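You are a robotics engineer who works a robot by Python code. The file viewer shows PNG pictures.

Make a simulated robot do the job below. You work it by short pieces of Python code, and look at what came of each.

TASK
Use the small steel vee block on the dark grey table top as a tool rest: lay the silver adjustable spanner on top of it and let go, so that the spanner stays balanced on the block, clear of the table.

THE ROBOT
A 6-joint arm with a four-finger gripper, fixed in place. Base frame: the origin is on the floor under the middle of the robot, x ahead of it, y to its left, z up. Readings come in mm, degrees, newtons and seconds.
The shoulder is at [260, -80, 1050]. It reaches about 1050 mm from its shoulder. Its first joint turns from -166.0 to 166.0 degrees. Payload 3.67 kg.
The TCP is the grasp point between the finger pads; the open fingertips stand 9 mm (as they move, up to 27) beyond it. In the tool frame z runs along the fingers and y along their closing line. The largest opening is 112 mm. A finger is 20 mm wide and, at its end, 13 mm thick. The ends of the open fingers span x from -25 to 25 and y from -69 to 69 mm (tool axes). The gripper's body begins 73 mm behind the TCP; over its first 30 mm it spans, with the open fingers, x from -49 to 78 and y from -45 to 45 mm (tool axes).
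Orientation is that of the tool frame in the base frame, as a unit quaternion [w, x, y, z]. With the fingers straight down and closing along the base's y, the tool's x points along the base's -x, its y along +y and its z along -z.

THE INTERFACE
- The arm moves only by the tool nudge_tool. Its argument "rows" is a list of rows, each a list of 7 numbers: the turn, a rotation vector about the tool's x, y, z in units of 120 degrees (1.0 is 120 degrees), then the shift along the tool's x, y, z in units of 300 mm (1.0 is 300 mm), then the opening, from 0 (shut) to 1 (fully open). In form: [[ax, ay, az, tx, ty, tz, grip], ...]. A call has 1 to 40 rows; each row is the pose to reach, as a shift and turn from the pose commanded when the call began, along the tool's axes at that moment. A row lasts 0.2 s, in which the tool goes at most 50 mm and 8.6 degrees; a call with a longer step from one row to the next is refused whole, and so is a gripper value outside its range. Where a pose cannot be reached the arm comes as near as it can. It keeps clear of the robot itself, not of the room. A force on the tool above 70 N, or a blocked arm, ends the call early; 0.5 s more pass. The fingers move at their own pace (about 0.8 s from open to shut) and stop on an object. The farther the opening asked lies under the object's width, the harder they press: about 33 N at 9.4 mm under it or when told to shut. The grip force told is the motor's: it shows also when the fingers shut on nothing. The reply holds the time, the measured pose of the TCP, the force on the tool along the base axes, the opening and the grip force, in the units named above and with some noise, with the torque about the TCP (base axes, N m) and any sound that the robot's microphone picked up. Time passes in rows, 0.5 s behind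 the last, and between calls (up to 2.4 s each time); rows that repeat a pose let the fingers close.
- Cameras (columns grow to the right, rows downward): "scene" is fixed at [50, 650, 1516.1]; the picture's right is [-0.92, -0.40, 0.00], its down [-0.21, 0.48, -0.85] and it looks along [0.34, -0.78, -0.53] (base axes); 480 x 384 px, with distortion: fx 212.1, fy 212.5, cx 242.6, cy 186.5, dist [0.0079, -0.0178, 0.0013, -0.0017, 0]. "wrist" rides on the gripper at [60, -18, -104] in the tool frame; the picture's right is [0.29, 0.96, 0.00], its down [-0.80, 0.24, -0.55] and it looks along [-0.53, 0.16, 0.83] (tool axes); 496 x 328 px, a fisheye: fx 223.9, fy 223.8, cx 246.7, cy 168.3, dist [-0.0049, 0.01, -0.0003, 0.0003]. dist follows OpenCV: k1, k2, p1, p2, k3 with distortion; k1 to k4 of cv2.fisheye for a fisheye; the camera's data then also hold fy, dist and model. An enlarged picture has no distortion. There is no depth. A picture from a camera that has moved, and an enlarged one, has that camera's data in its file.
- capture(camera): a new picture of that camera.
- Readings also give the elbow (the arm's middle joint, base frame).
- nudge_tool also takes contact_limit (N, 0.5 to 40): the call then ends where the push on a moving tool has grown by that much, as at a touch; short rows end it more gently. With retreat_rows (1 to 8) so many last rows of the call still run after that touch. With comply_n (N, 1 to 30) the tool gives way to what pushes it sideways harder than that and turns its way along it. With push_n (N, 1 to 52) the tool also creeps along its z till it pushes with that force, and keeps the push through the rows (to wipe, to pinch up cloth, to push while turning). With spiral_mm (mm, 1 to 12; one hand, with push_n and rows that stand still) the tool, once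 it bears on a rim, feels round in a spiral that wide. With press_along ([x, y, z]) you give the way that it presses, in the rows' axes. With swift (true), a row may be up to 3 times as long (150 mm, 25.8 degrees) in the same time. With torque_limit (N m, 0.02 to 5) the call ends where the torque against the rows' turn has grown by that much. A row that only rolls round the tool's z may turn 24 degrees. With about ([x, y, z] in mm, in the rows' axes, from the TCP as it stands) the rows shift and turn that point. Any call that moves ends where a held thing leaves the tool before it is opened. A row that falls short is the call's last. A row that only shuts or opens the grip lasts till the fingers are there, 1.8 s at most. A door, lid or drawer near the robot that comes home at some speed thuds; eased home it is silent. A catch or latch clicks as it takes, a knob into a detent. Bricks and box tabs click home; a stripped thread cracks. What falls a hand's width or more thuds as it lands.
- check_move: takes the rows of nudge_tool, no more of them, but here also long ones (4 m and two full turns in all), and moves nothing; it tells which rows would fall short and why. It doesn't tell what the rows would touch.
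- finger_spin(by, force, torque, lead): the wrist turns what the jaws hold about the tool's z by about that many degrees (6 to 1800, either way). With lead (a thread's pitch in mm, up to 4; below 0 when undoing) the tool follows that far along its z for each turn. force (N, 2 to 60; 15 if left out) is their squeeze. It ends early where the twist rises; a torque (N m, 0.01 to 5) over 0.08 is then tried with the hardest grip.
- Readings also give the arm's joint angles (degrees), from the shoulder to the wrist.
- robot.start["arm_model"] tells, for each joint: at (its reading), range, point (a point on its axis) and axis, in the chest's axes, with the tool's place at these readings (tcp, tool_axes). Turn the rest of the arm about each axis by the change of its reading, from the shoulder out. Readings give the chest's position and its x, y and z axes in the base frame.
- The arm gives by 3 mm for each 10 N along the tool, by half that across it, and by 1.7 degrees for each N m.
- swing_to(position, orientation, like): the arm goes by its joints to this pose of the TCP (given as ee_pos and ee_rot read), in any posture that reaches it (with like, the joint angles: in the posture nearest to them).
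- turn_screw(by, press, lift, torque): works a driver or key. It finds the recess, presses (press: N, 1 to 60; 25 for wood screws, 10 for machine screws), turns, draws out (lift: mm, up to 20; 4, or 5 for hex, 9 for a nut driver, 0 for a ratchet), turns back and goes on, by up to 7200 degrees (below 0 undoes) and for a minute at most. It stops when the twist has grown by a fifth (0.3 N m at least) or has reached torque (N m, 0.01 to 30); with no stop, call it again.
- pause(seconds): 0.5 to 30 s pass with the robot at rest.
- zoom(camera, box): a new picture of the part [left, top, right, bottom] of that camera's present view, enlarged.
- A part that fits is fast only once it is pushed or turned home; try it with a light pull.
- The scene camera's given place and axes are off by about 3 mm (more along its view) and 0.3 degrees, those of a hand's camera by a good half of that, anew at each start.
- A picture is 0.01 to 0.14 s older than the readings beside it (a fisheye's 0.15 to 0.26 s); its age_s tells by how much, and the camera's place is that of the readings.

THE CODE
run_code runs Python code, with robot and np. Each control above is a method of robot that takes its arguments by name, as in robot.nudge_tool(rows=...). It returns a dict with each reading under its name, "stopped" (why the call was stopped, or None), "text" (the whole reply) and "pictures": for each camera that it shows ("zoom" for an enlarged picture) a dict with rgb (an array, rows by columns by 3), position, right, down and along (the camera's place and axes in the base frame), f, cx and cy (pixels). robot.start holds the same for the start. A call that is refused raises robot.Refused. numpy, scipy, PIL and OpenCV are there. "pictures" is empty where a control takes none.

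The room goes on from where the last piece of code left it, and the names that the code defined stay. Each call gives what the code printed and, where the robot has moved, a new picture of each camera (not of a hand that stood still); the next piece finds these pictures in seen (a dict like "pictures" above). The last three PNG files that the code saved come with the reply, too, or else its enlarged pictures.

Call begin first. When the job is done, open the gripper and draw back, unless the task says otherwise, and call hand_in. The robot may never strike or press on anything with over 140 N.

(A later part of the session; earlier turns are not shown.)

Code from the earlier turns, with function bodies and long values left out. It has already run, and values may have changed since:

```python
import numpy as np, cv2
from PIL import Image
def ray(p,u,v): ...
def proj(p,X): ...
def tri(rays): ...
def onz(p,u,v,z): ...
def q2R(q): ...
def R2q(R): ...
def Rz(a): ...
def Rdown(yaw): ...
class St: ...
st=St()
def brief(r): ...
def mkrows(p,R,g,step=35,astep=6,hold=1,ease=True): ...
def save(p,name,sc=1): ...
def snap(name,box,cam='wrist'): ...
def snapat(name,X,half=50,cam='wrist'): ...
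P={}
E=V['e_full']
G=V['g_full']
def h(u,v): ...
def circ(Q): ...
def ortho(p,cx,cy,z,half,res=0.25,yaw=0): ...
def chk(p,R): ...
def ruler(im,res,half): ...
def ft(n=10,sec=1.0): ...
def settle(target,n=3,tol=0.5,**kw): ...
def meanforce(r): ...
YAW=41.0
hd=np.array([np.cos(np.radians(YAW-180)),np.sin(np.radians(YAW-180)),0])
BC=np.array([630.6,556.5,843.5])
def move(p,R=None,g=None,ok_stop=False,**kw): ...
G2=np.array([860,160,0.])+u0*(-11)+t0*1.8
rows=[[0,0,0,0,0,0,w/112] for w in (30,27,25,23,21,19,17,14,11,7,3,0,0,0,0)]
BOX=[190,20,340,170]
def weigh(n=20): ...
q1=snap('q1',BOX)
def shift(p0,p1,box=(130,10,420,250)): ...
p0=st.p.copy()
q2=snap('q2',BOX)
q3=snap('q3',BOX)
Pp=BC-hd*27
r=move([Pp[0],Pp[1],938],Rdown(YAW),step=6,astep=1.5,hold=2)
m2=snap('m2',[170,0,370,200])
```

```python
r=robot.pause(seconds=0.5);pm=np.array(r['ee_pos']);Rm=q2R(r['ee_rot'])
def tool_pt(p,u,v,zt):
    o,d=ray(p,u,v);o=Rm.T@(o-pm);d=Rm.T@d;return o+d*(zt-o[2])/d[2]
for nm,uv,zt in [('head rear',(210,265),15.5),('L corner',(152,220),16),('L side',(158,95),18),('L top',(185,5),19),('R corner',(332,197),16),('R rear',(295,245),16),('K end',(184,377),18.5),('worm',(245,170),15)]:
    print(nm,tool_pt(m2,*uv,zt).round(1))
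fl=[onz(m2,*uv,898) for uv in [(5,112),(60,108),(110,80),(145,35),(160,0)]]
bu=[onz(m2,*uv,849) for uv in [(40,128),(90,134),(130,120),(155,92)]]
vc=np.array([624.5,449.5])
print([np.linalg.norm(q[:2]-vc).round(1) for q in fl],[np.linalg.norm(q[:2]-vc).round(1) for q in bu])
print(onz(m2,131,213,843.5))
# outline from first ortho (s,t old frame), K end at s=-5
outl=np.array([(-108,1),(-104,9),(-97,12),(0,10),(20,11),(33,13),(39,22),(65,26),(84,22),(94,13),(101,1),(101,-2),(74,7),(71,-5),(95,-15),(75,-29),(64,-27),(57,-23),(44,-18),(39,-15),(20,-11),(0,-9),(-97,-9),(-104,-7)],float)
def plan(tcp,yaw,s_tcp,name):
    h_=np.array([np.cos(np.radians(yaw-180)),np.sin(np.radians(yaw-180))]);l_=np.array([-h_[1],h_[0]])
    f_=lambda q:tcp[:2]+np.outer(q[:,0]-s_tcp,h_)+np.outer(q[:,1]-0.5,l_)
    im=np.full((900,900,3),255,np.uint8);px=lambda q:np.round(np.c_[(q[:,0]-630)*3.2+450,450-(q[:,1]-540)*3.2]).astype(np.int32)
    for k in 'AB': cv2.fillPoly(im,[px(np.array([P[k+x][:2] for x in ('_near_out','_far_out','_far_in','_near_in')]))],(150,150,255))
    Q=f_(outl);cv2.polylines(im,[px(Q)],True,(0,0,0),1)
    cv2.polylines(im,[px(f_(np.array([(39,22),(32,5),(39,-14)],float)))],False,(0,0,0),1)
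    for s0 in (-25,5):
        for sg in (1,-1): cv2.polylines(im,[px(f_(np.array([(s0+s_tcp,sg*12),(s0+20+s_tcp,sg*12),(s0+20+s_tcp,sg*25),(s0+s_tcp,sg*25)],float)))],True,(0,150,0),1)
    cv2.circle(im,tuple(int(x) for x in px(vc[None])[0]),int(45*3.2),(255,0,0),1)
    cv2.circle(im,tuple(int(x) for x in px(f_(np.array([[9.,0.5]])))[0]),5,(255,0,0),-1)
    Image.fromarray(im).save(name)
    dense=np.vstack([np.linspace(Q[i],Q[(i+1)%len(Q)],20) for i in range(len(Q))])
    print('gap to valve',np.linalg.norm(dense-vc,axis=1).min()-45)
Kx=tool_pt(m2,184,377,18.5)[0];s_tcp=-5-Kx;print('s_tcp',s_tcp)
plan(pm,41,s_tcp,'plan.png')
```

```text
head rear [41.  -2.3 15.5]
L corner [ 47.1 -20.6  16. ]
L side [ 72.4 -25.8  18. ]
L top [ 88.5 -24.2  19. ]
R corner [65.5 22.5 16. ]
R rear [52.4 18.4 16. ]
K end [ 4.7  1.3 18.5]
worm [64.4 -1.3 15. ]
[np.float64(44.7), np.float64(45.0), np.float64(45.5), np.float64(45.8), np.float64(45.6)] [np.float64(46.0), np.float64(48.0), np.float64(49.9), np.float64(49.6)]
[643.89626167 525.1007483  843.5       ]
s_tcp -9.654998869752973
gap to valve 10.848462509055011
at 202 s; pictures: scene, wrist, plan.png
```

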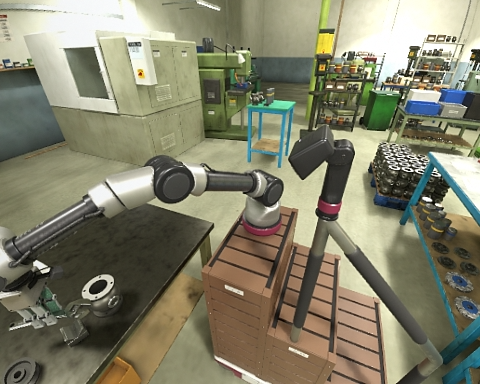

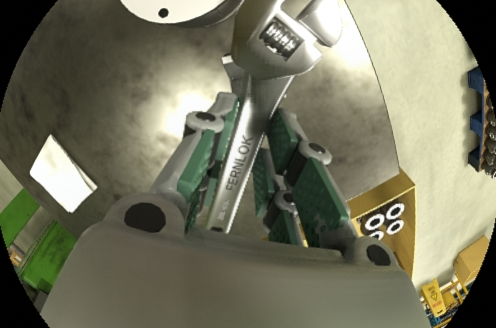

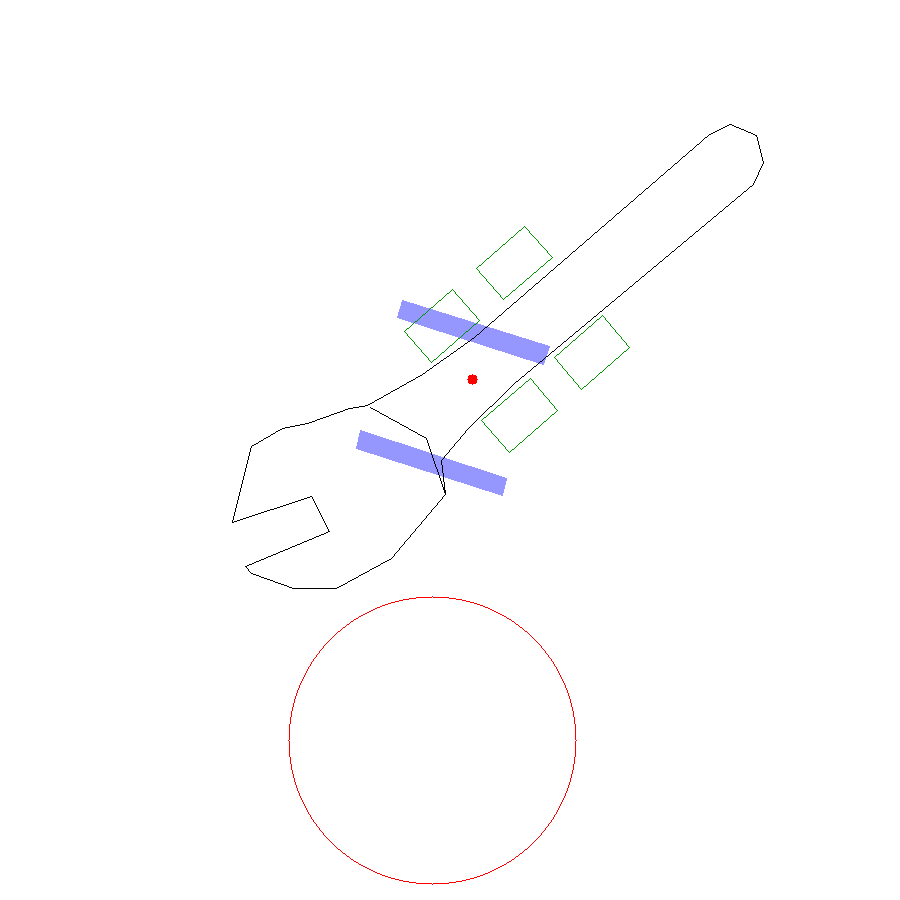

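```python
def dist(p,uv,X):
    o,d=ray(p,*uv);return round(float(np.linalg.norm(np.cross(X-o,d))),1)
Xc=np.array([624.5,449.8,849])
print([dist(m2,uv,Xc) for uv in [(40,128),(90,134),(130,120),(155,92)]])
print([dist(E,h(*uv),Xc) for uv in [(399,90),(393,60),(392,125)]],[dist(G,h(*uv),Xc) for uv in [(336,30),(325,70)]])
r=move([Pp[0],Pp[1],905],step=4,hold=1,contact_limit=3)
r=move([Pp[0],Pp[1],880],step=3,hold=1,contact_limit=3)
robot.pause(seconds=0.6)
m3=snap('m3',[150,0,370,200])
s3=snapat('s3',[625,545,850],30,'scene')
```

```text
[45.7, 47.5, 49.2, 49.0]
[46.1, 47.4, 45.7] [45.4, 48.0]
{'time': 204.5, 'ee_pos': [651.7, 573.9, 905.2], 'ee_rot': [0.0, -0.353, 0.936, 0.0], 'ft_force': [0.3, 0.7, -2.7], 'wrist_torque': [0.05, -0.02, -0.03], 'width': 23.6, 'finger_force': 32.1, 'joint angles': [-64.2, 60.1, 0.0, 48.6, 0.1, 71.1, 22.9], 'stopped': None}
{'time': 207.3, 'ee_pos': [650.5, 574.3, 881.1], 'ee_rot': [0.001, -0.353, 0.936, 0.001], 'ft_force': [1.2, -0.1, -2.6], 'wrist_torque': [0.03, -0.06, -0.01], 'width': 23.6, 'finger_force': 31.9, 'joint angles': [-64.3, 61.3, 0.0, 49.8, 0.1, 68.7, 23.0], 'stopped': None}
at 208 s; pictures: scene, wrist, 275_zoom.png, 277_zoom.png
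```

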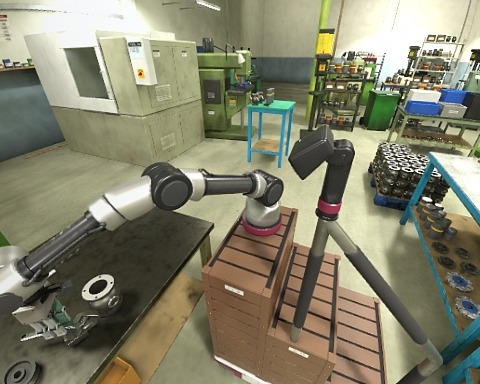

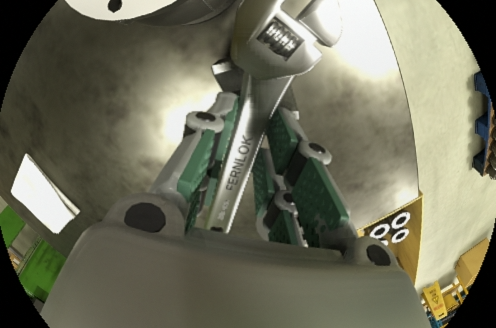

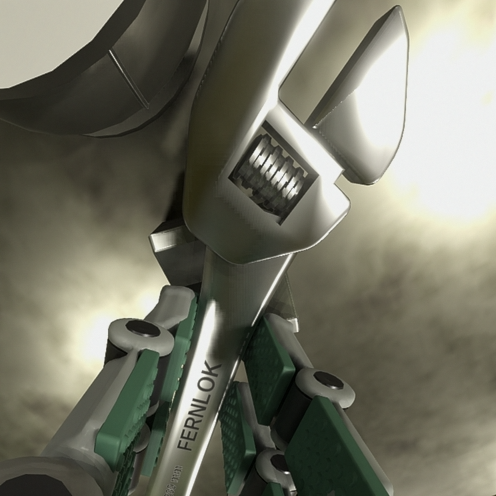

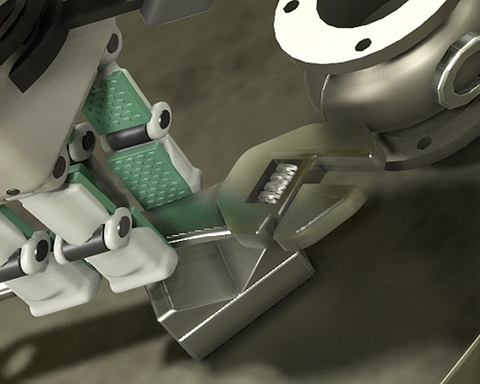

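```python
print(onz(m3,149,235,843.5),onz(m3,299,331,843.5))
YAW=39.5
hd=np.array([np.cos(np.radians(YAW-180)),np.sin(np.radians(YAW-180)),0])
BC2=np.array([630.3,556.2,843.5])
Pp=BC2-hd*27;print(Pp)
r=move([Pp[0],Pp[1],876],Rdown(YAW),step=1.5,astep=0.5,hold=2,contact_limit=3)
settle([Pp[0],Pp[1],875.5],n=2,tol=0.7,contact_limit=3)
for k in range(16):
    r=move(st.p+np.array([0,0,-0.6]),step=0.6,ease=False,hold=0,quiet=True)
    r=robot.pause(seconds=0.8);st.last=r
    print(st.p[2].round(1),r['ee_pos'],r['mean force'],(q2R(r['ee_rot']).T@r['wrist_torque']).round(2))
    if r['mean force'][2]>-1.6: break
F_,T_=weigh(12)
m4=snap('m4',[150,0,370,200])
s4=snapat('s4',[628,552,845],20,'scene')
```

```text
[647.1820303  524.80506516 843.5       ] [616.81726472 585.37304681 843.5       ]
[651.13386375 573.37411195 843.5       ]
{'time': 209.5, 'ee_pos': [652.1, 573.3, 876.4], 'ee_rot': [0.0, -0.339, 0.941, 0.001], 'ft_force': [0.4, -0.1, -2.2], 'wrist_torque': [0.08, -0.01, 0.0], 'width': 23.6, 'finger_force': 32.5, 'joint angles': [-64.3, 61.5, 0.0, 50.1, 0.0, 68.2, 24.7], 'stopped': None}
{'time': 210.6, 'ee_pos': [651.0, 574.2, 876.4], 'ee_rot': [0.0, -0.339, 0.941, 0.001], 'ft_force': [0.2, -1.0, -3.0], 'wrist_torque': [0.04, -0.05, 0.0], 'width': 23.6, 'finger_force': 31.8, 'joint angles': [-64.4, 61.5, 0.0, 50.2, 0.0, 68.1, 24.8], 'stopped': None}
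874.0 [650.5, 574.2, 874.8] [0.17, 0.2, -2.52] [ 0.01 -0.06 -0.03]
873.4 [650.5, 574.2, 874.8] [0.01, -0.14, -2.81] [ 0.01 -0.06  0.02]
872.8 [650.2, 575.0, 874.6] [-0.29, -0.22, -2.77] [-0.01 -0.05  0.01]
872.2 [650.1, 573.2, 873.8] [-0.26, 0.09, -2.68] [-0.01 -0.06 -0.01]
871.6 [650.3, 575.2, 873.2] [-0.15, -0.16, -2.75] [ 0.02 -0.05  0.01]
871.0 [649.1, 573.9, 872.2] [-0.07, 0.06, -2.61] [-0.02 -0.05 -0.01]
870.4 [649.1, 573.9, 872.2] [-0.04, -0.39, -2.74] [-0.01 -0.08  0.01]
869.8 [649.9, 574.5, 870.7] [-0.07, 0.13, -2.6] [ 0.   -0.06 -0.05]
869.2 [649.9, 574.4, 870.7] [0.21, -0.1, -2.77] [ 0.05 -0.03 -0.02]
868.6 [649.6, 573.8, 870.2] [-0.07, -0.06, -2.77] [ 0.02 -0.07  0.01]
868.0 [650.6, 574.6, 869.2] [0.09, 0.01, -1.76] [-0.02 -0.03  0.03]
867.4 [650.6, 574.6, 869.2] [0.05, -0.07, -1.6] [ 0.03 -0.04 -0.  ]
866.8 [650.3, 574.1, 869.2] [0.8, 1.2, -0.23] [-0.05 -0.07 -0.  ]
F [ 0.82  1.1  -0.17] T tool [-0.0534 -0.0596  0.035 ] pos [650.4, 573.5, 868.8] w 23.6 COM tool [ 22.7 -20.4  -0.1]
at 234 s; pictures: scene, wrist, 320_zoom.png, 322_zoom.png
```

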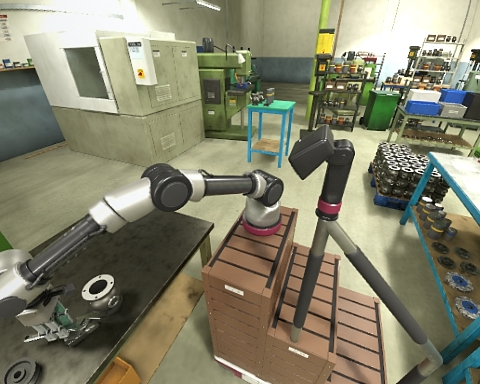

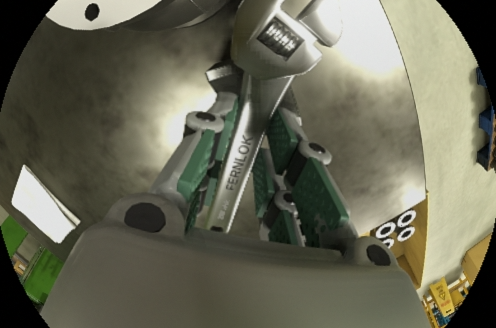

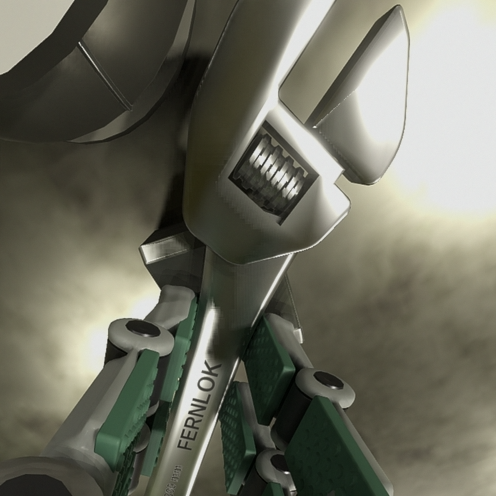

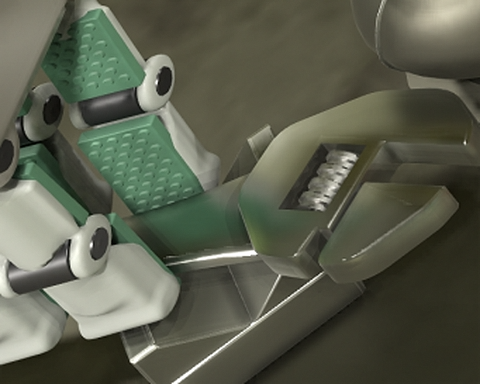

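```python
rows=[]
for w,n in ((14.2,2),(17.4,2),(20.6,3),(23.8,4),(27,4),(30.2,2),(34,2)):
    rows+=[[0,0,0,0,0,0,w/112]]*n
r=robot.nudge_tool(rows=rows);st.g=34/112;st.last=r;print(r['text'])
r=robot.pause(seconds=2);print(r['ee_pos'],r['mean force'],r['width'])
m5=snap('m5',[150,0,370,200])
s5=snapat('s5',[628,552,845],20,'scene')
```

```text
time: 238.4
ee_pos: [650.5, 573.8, 868.6]
ee_rot: [-0.004, -0.339, 0.941, 0.004]
ft_force: [-0.1, -1.8, 3.5]
mean force: [0.16, -0.01, 1.03]
wrist_torque: [-0.02, 0.11, 0.01]
width: 33.7
finger_force: 0.1
joint angles: [-64.2, 62.0, 0.0, 50.2, 0.6, 67.7, 24.3]
elbow: [430.1, 276.1, 1211.9]
joints allow a turn about the tool's z of: [140.0, -190.0]
chest position: [261.5, 2.3, 1048.6]
chest axes: [[1.0, 0.0, -0.0014], [0.0, 1.0, -0.0014], [0.0014, 0.0014, 1.0]]
[650.5, 573.9, 868.6] [0.03, -1.27, 2.71] 33.7
at 240 s; pictures: scene, wrist, 326_zoom.png, 328_zoom.png
```

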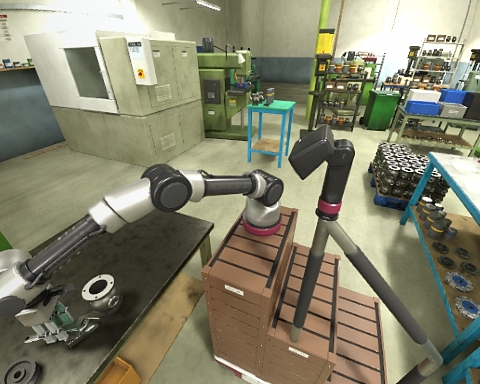

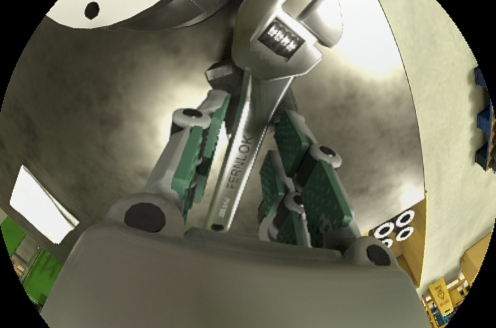

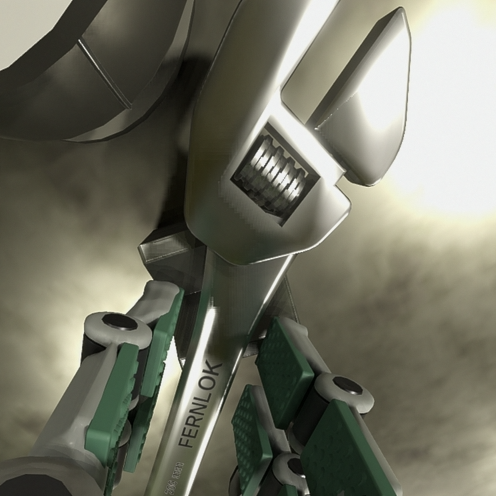

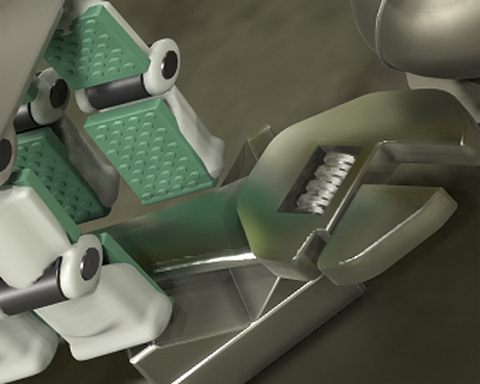

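```python
r=move(st.p+np.array([0,0,6]),step=0.8,ease=False,hold=2)
r=move(st.p+np.array([0,0,14]),g=44/112,step=2,ease=False,hold=1)
r=move(st.p+np.array([0,0,55]),step=6,hold=1)
r=move(st.p,g=1.0,hold=5)
r=robot.pause(seconds=2);print(r['text'])
m6=snapat('m6',[640,565,848],90)
s6=snapat('s6',[640,565,845],45,'scene')
```

```text
{'time': 242.5, 'ee_pos': [651.3, 573.8, 874.3], 'ee_rot': [-0.003, -0.339, 0.941, 0.004], 'ft_force': [-0.8, -0.9, -0.2], 'wrist_torque': [0.0, 0.0, 0.02], 'width': 33.7, 'finger_force': 0.1, 'joint angles': [-64.2, 61.6, 0.0, 50.3, 0.5, 67.9, 24.4], 'stopped': None}
{'time': 244.2, 'ee_pos': [650.8, 572.4, 888.6], 'ee_rot': [-0.004, -0.339, 0.941, 0.004], 'ft_force': [-0.1, -0.3, -0.2], 'wrist_torque': [0.01, -0.02, 0.01], 'width': 43.7, 'finger_force': 0.1, 'joint angles': [-64.2, 60.9, 0.0, 49.4, 0.5, 69.6, 24.4], 'stopped': None}
{'time': 247.2, 'ee_pos': [649.7, 571.6, 943.1], 'ee_rot': [-0.004, -0.339, 0.941, 0.004], 'ft_force': [-0.7, 1.0, 0.1], 'wrist_torque': [0.0, -0.03, -0.03], 'width': 43.7, 'finger_force': 0.1, 'joint angles': [-64.2, 58.1, 0.0, 46.6, 0.5, 75.2, 24.4], 'stopped': None}
{'time': 249.3, 'ee_pos': [649.8, 571.9, 942.9], 'ee_rot': [-0.001, -0.339, 0.941, 0.002], 'ft_force': [0.0, 0.6, -0.1], 'wrist_torque': [-0.03, 0.04, -0.01], 'width': 111.9, 'finger_force': 0.0, 'joint angles': [-64.3, 58.1, 0.0, 46.7, 0.3, 75.0, 24.6], 'stopped': None}
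time: 251.3
ee_pos: [649.8, 571.9, 942.9]
ee_rot: [-0.001, -0.339, 0.941, 0.002]
ft_force: [0.1, 0.7, 0.3]
mean force: [-0.08, -0.07, 0.0]
wrist_torque: [0.02, -0.02, -0.01]
width: 111.9
finger_force: 0.0
joint angles: [-64.3, 58.1, 0.0, 46.7, 0.3, 75.0, 24.6]
elbow: [424.5, 262.4, 1239.4]
chest position: [261.5, 2.4, 1048.6]
chest axes: [[1.0, 0.0, -0.0015], [0.0, 1.0, -0.0016], [0.0015, 0.0016, 1.0]]
at 251 s; pictures: scene, wrist, 336_zoom.png, 338_zoom.png
```

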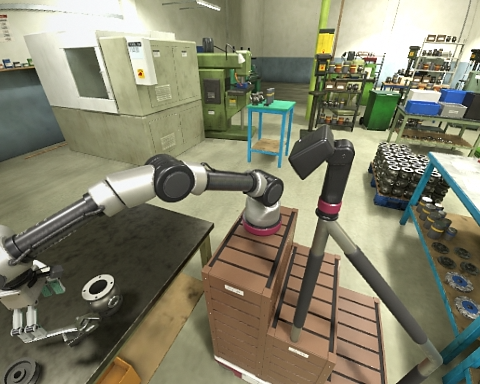

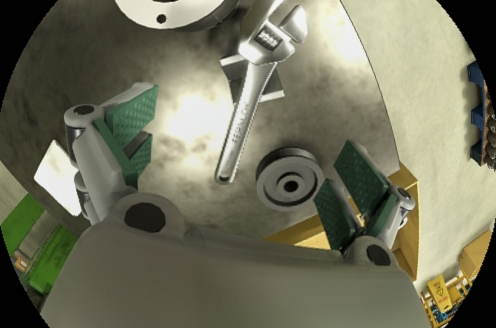

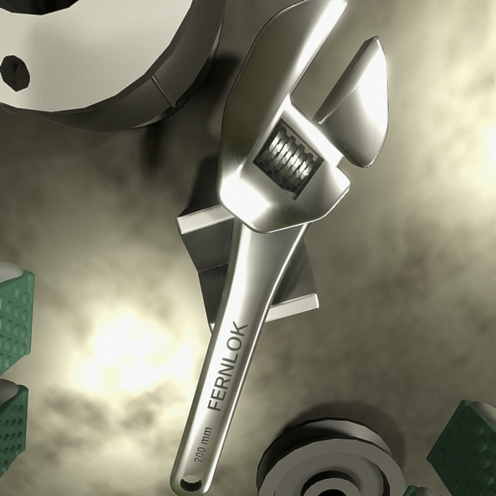

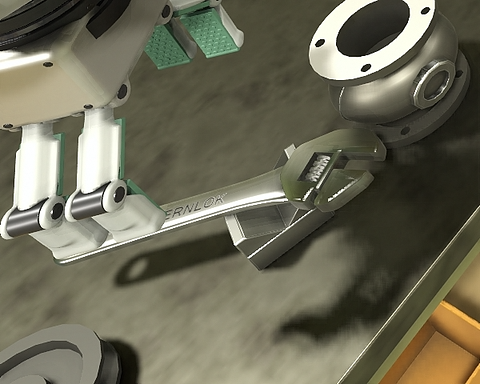

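```python
r=move([640,560,985],step=12,hold=0,quiet=True)
r=move([612,525,985],step=12,hold=2)
robot.pause(seconds=0.6)
m7=snapat('m7',[605,510,848],45)
r=move([660,430,1060],step=20,hold=0,quiet=True)
r=move([680,250,1080],Rdown(20),step=25,hold=2)
s7=snapat('s7',[645,565,845],45,'scene')
robot.pause(seconds=20)
s8=snapat('s8',[645,565,845],45,'scene')
print(shift(s7,s8,(60,130,400,300)))
print(tri([ray(m6,191,484),ray(m2,0,0)]) if False else '')
```

```text
{'time': 254.6, 'ee_pos': [613.2, 524.6, 985.5], 'ee_rot': [-0.001, -0.339, 0.941, 0.002], 'ft_force': [-0.1, 0.5, 0.0], 'wrist_torque': [-0.01, -0.02, -0.01], 'width': 111.9, 'finger_force': 0.1, 'joint angles': [-65.3, 45.1, 0.0, 65.8, 0.3, 69.0, 25.5], 'stopped': None}
{'time': 260.3, 'ee_pos': [680.7, 248.9, 1080.4], 'ee_rot': [-0.005, -0.173, 0.985, 0.003], 'ft_force': [-0.2, 0.7, 0.4], 'wrist_torque': [-0.01, -0.03, 0.04], 'width': 111.9, 'finger_force': 0.1, 'joint angles': [-45.3, 18.1, 0.0, 96.8, 0.6, 65.2, 25.2], 'stopped': None}
((0.008046840918780163, -0.00429290491567258), 0.9932303724171203)
at 280 s; pictures: scene, wrist, 344_zoom.png, 348_zoom.png, 351_zoom.png
```

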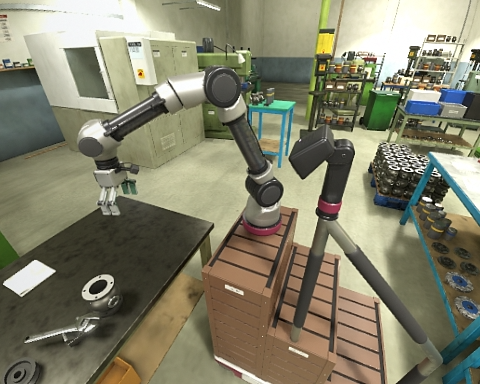

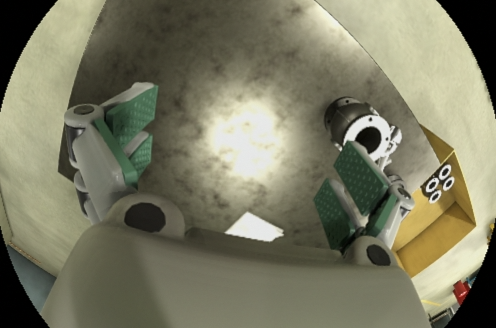

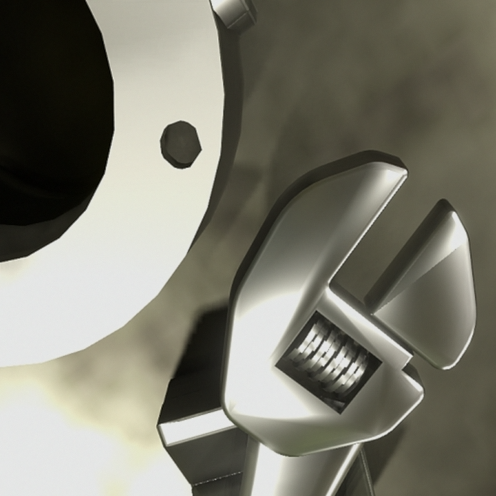

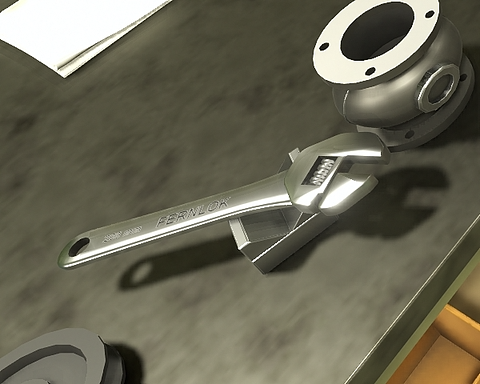

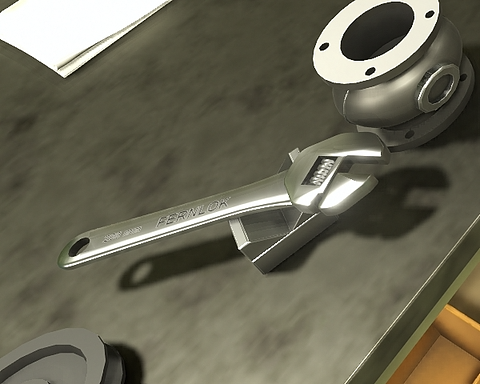

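Request:
hand_in()

```text
Handed in.
```

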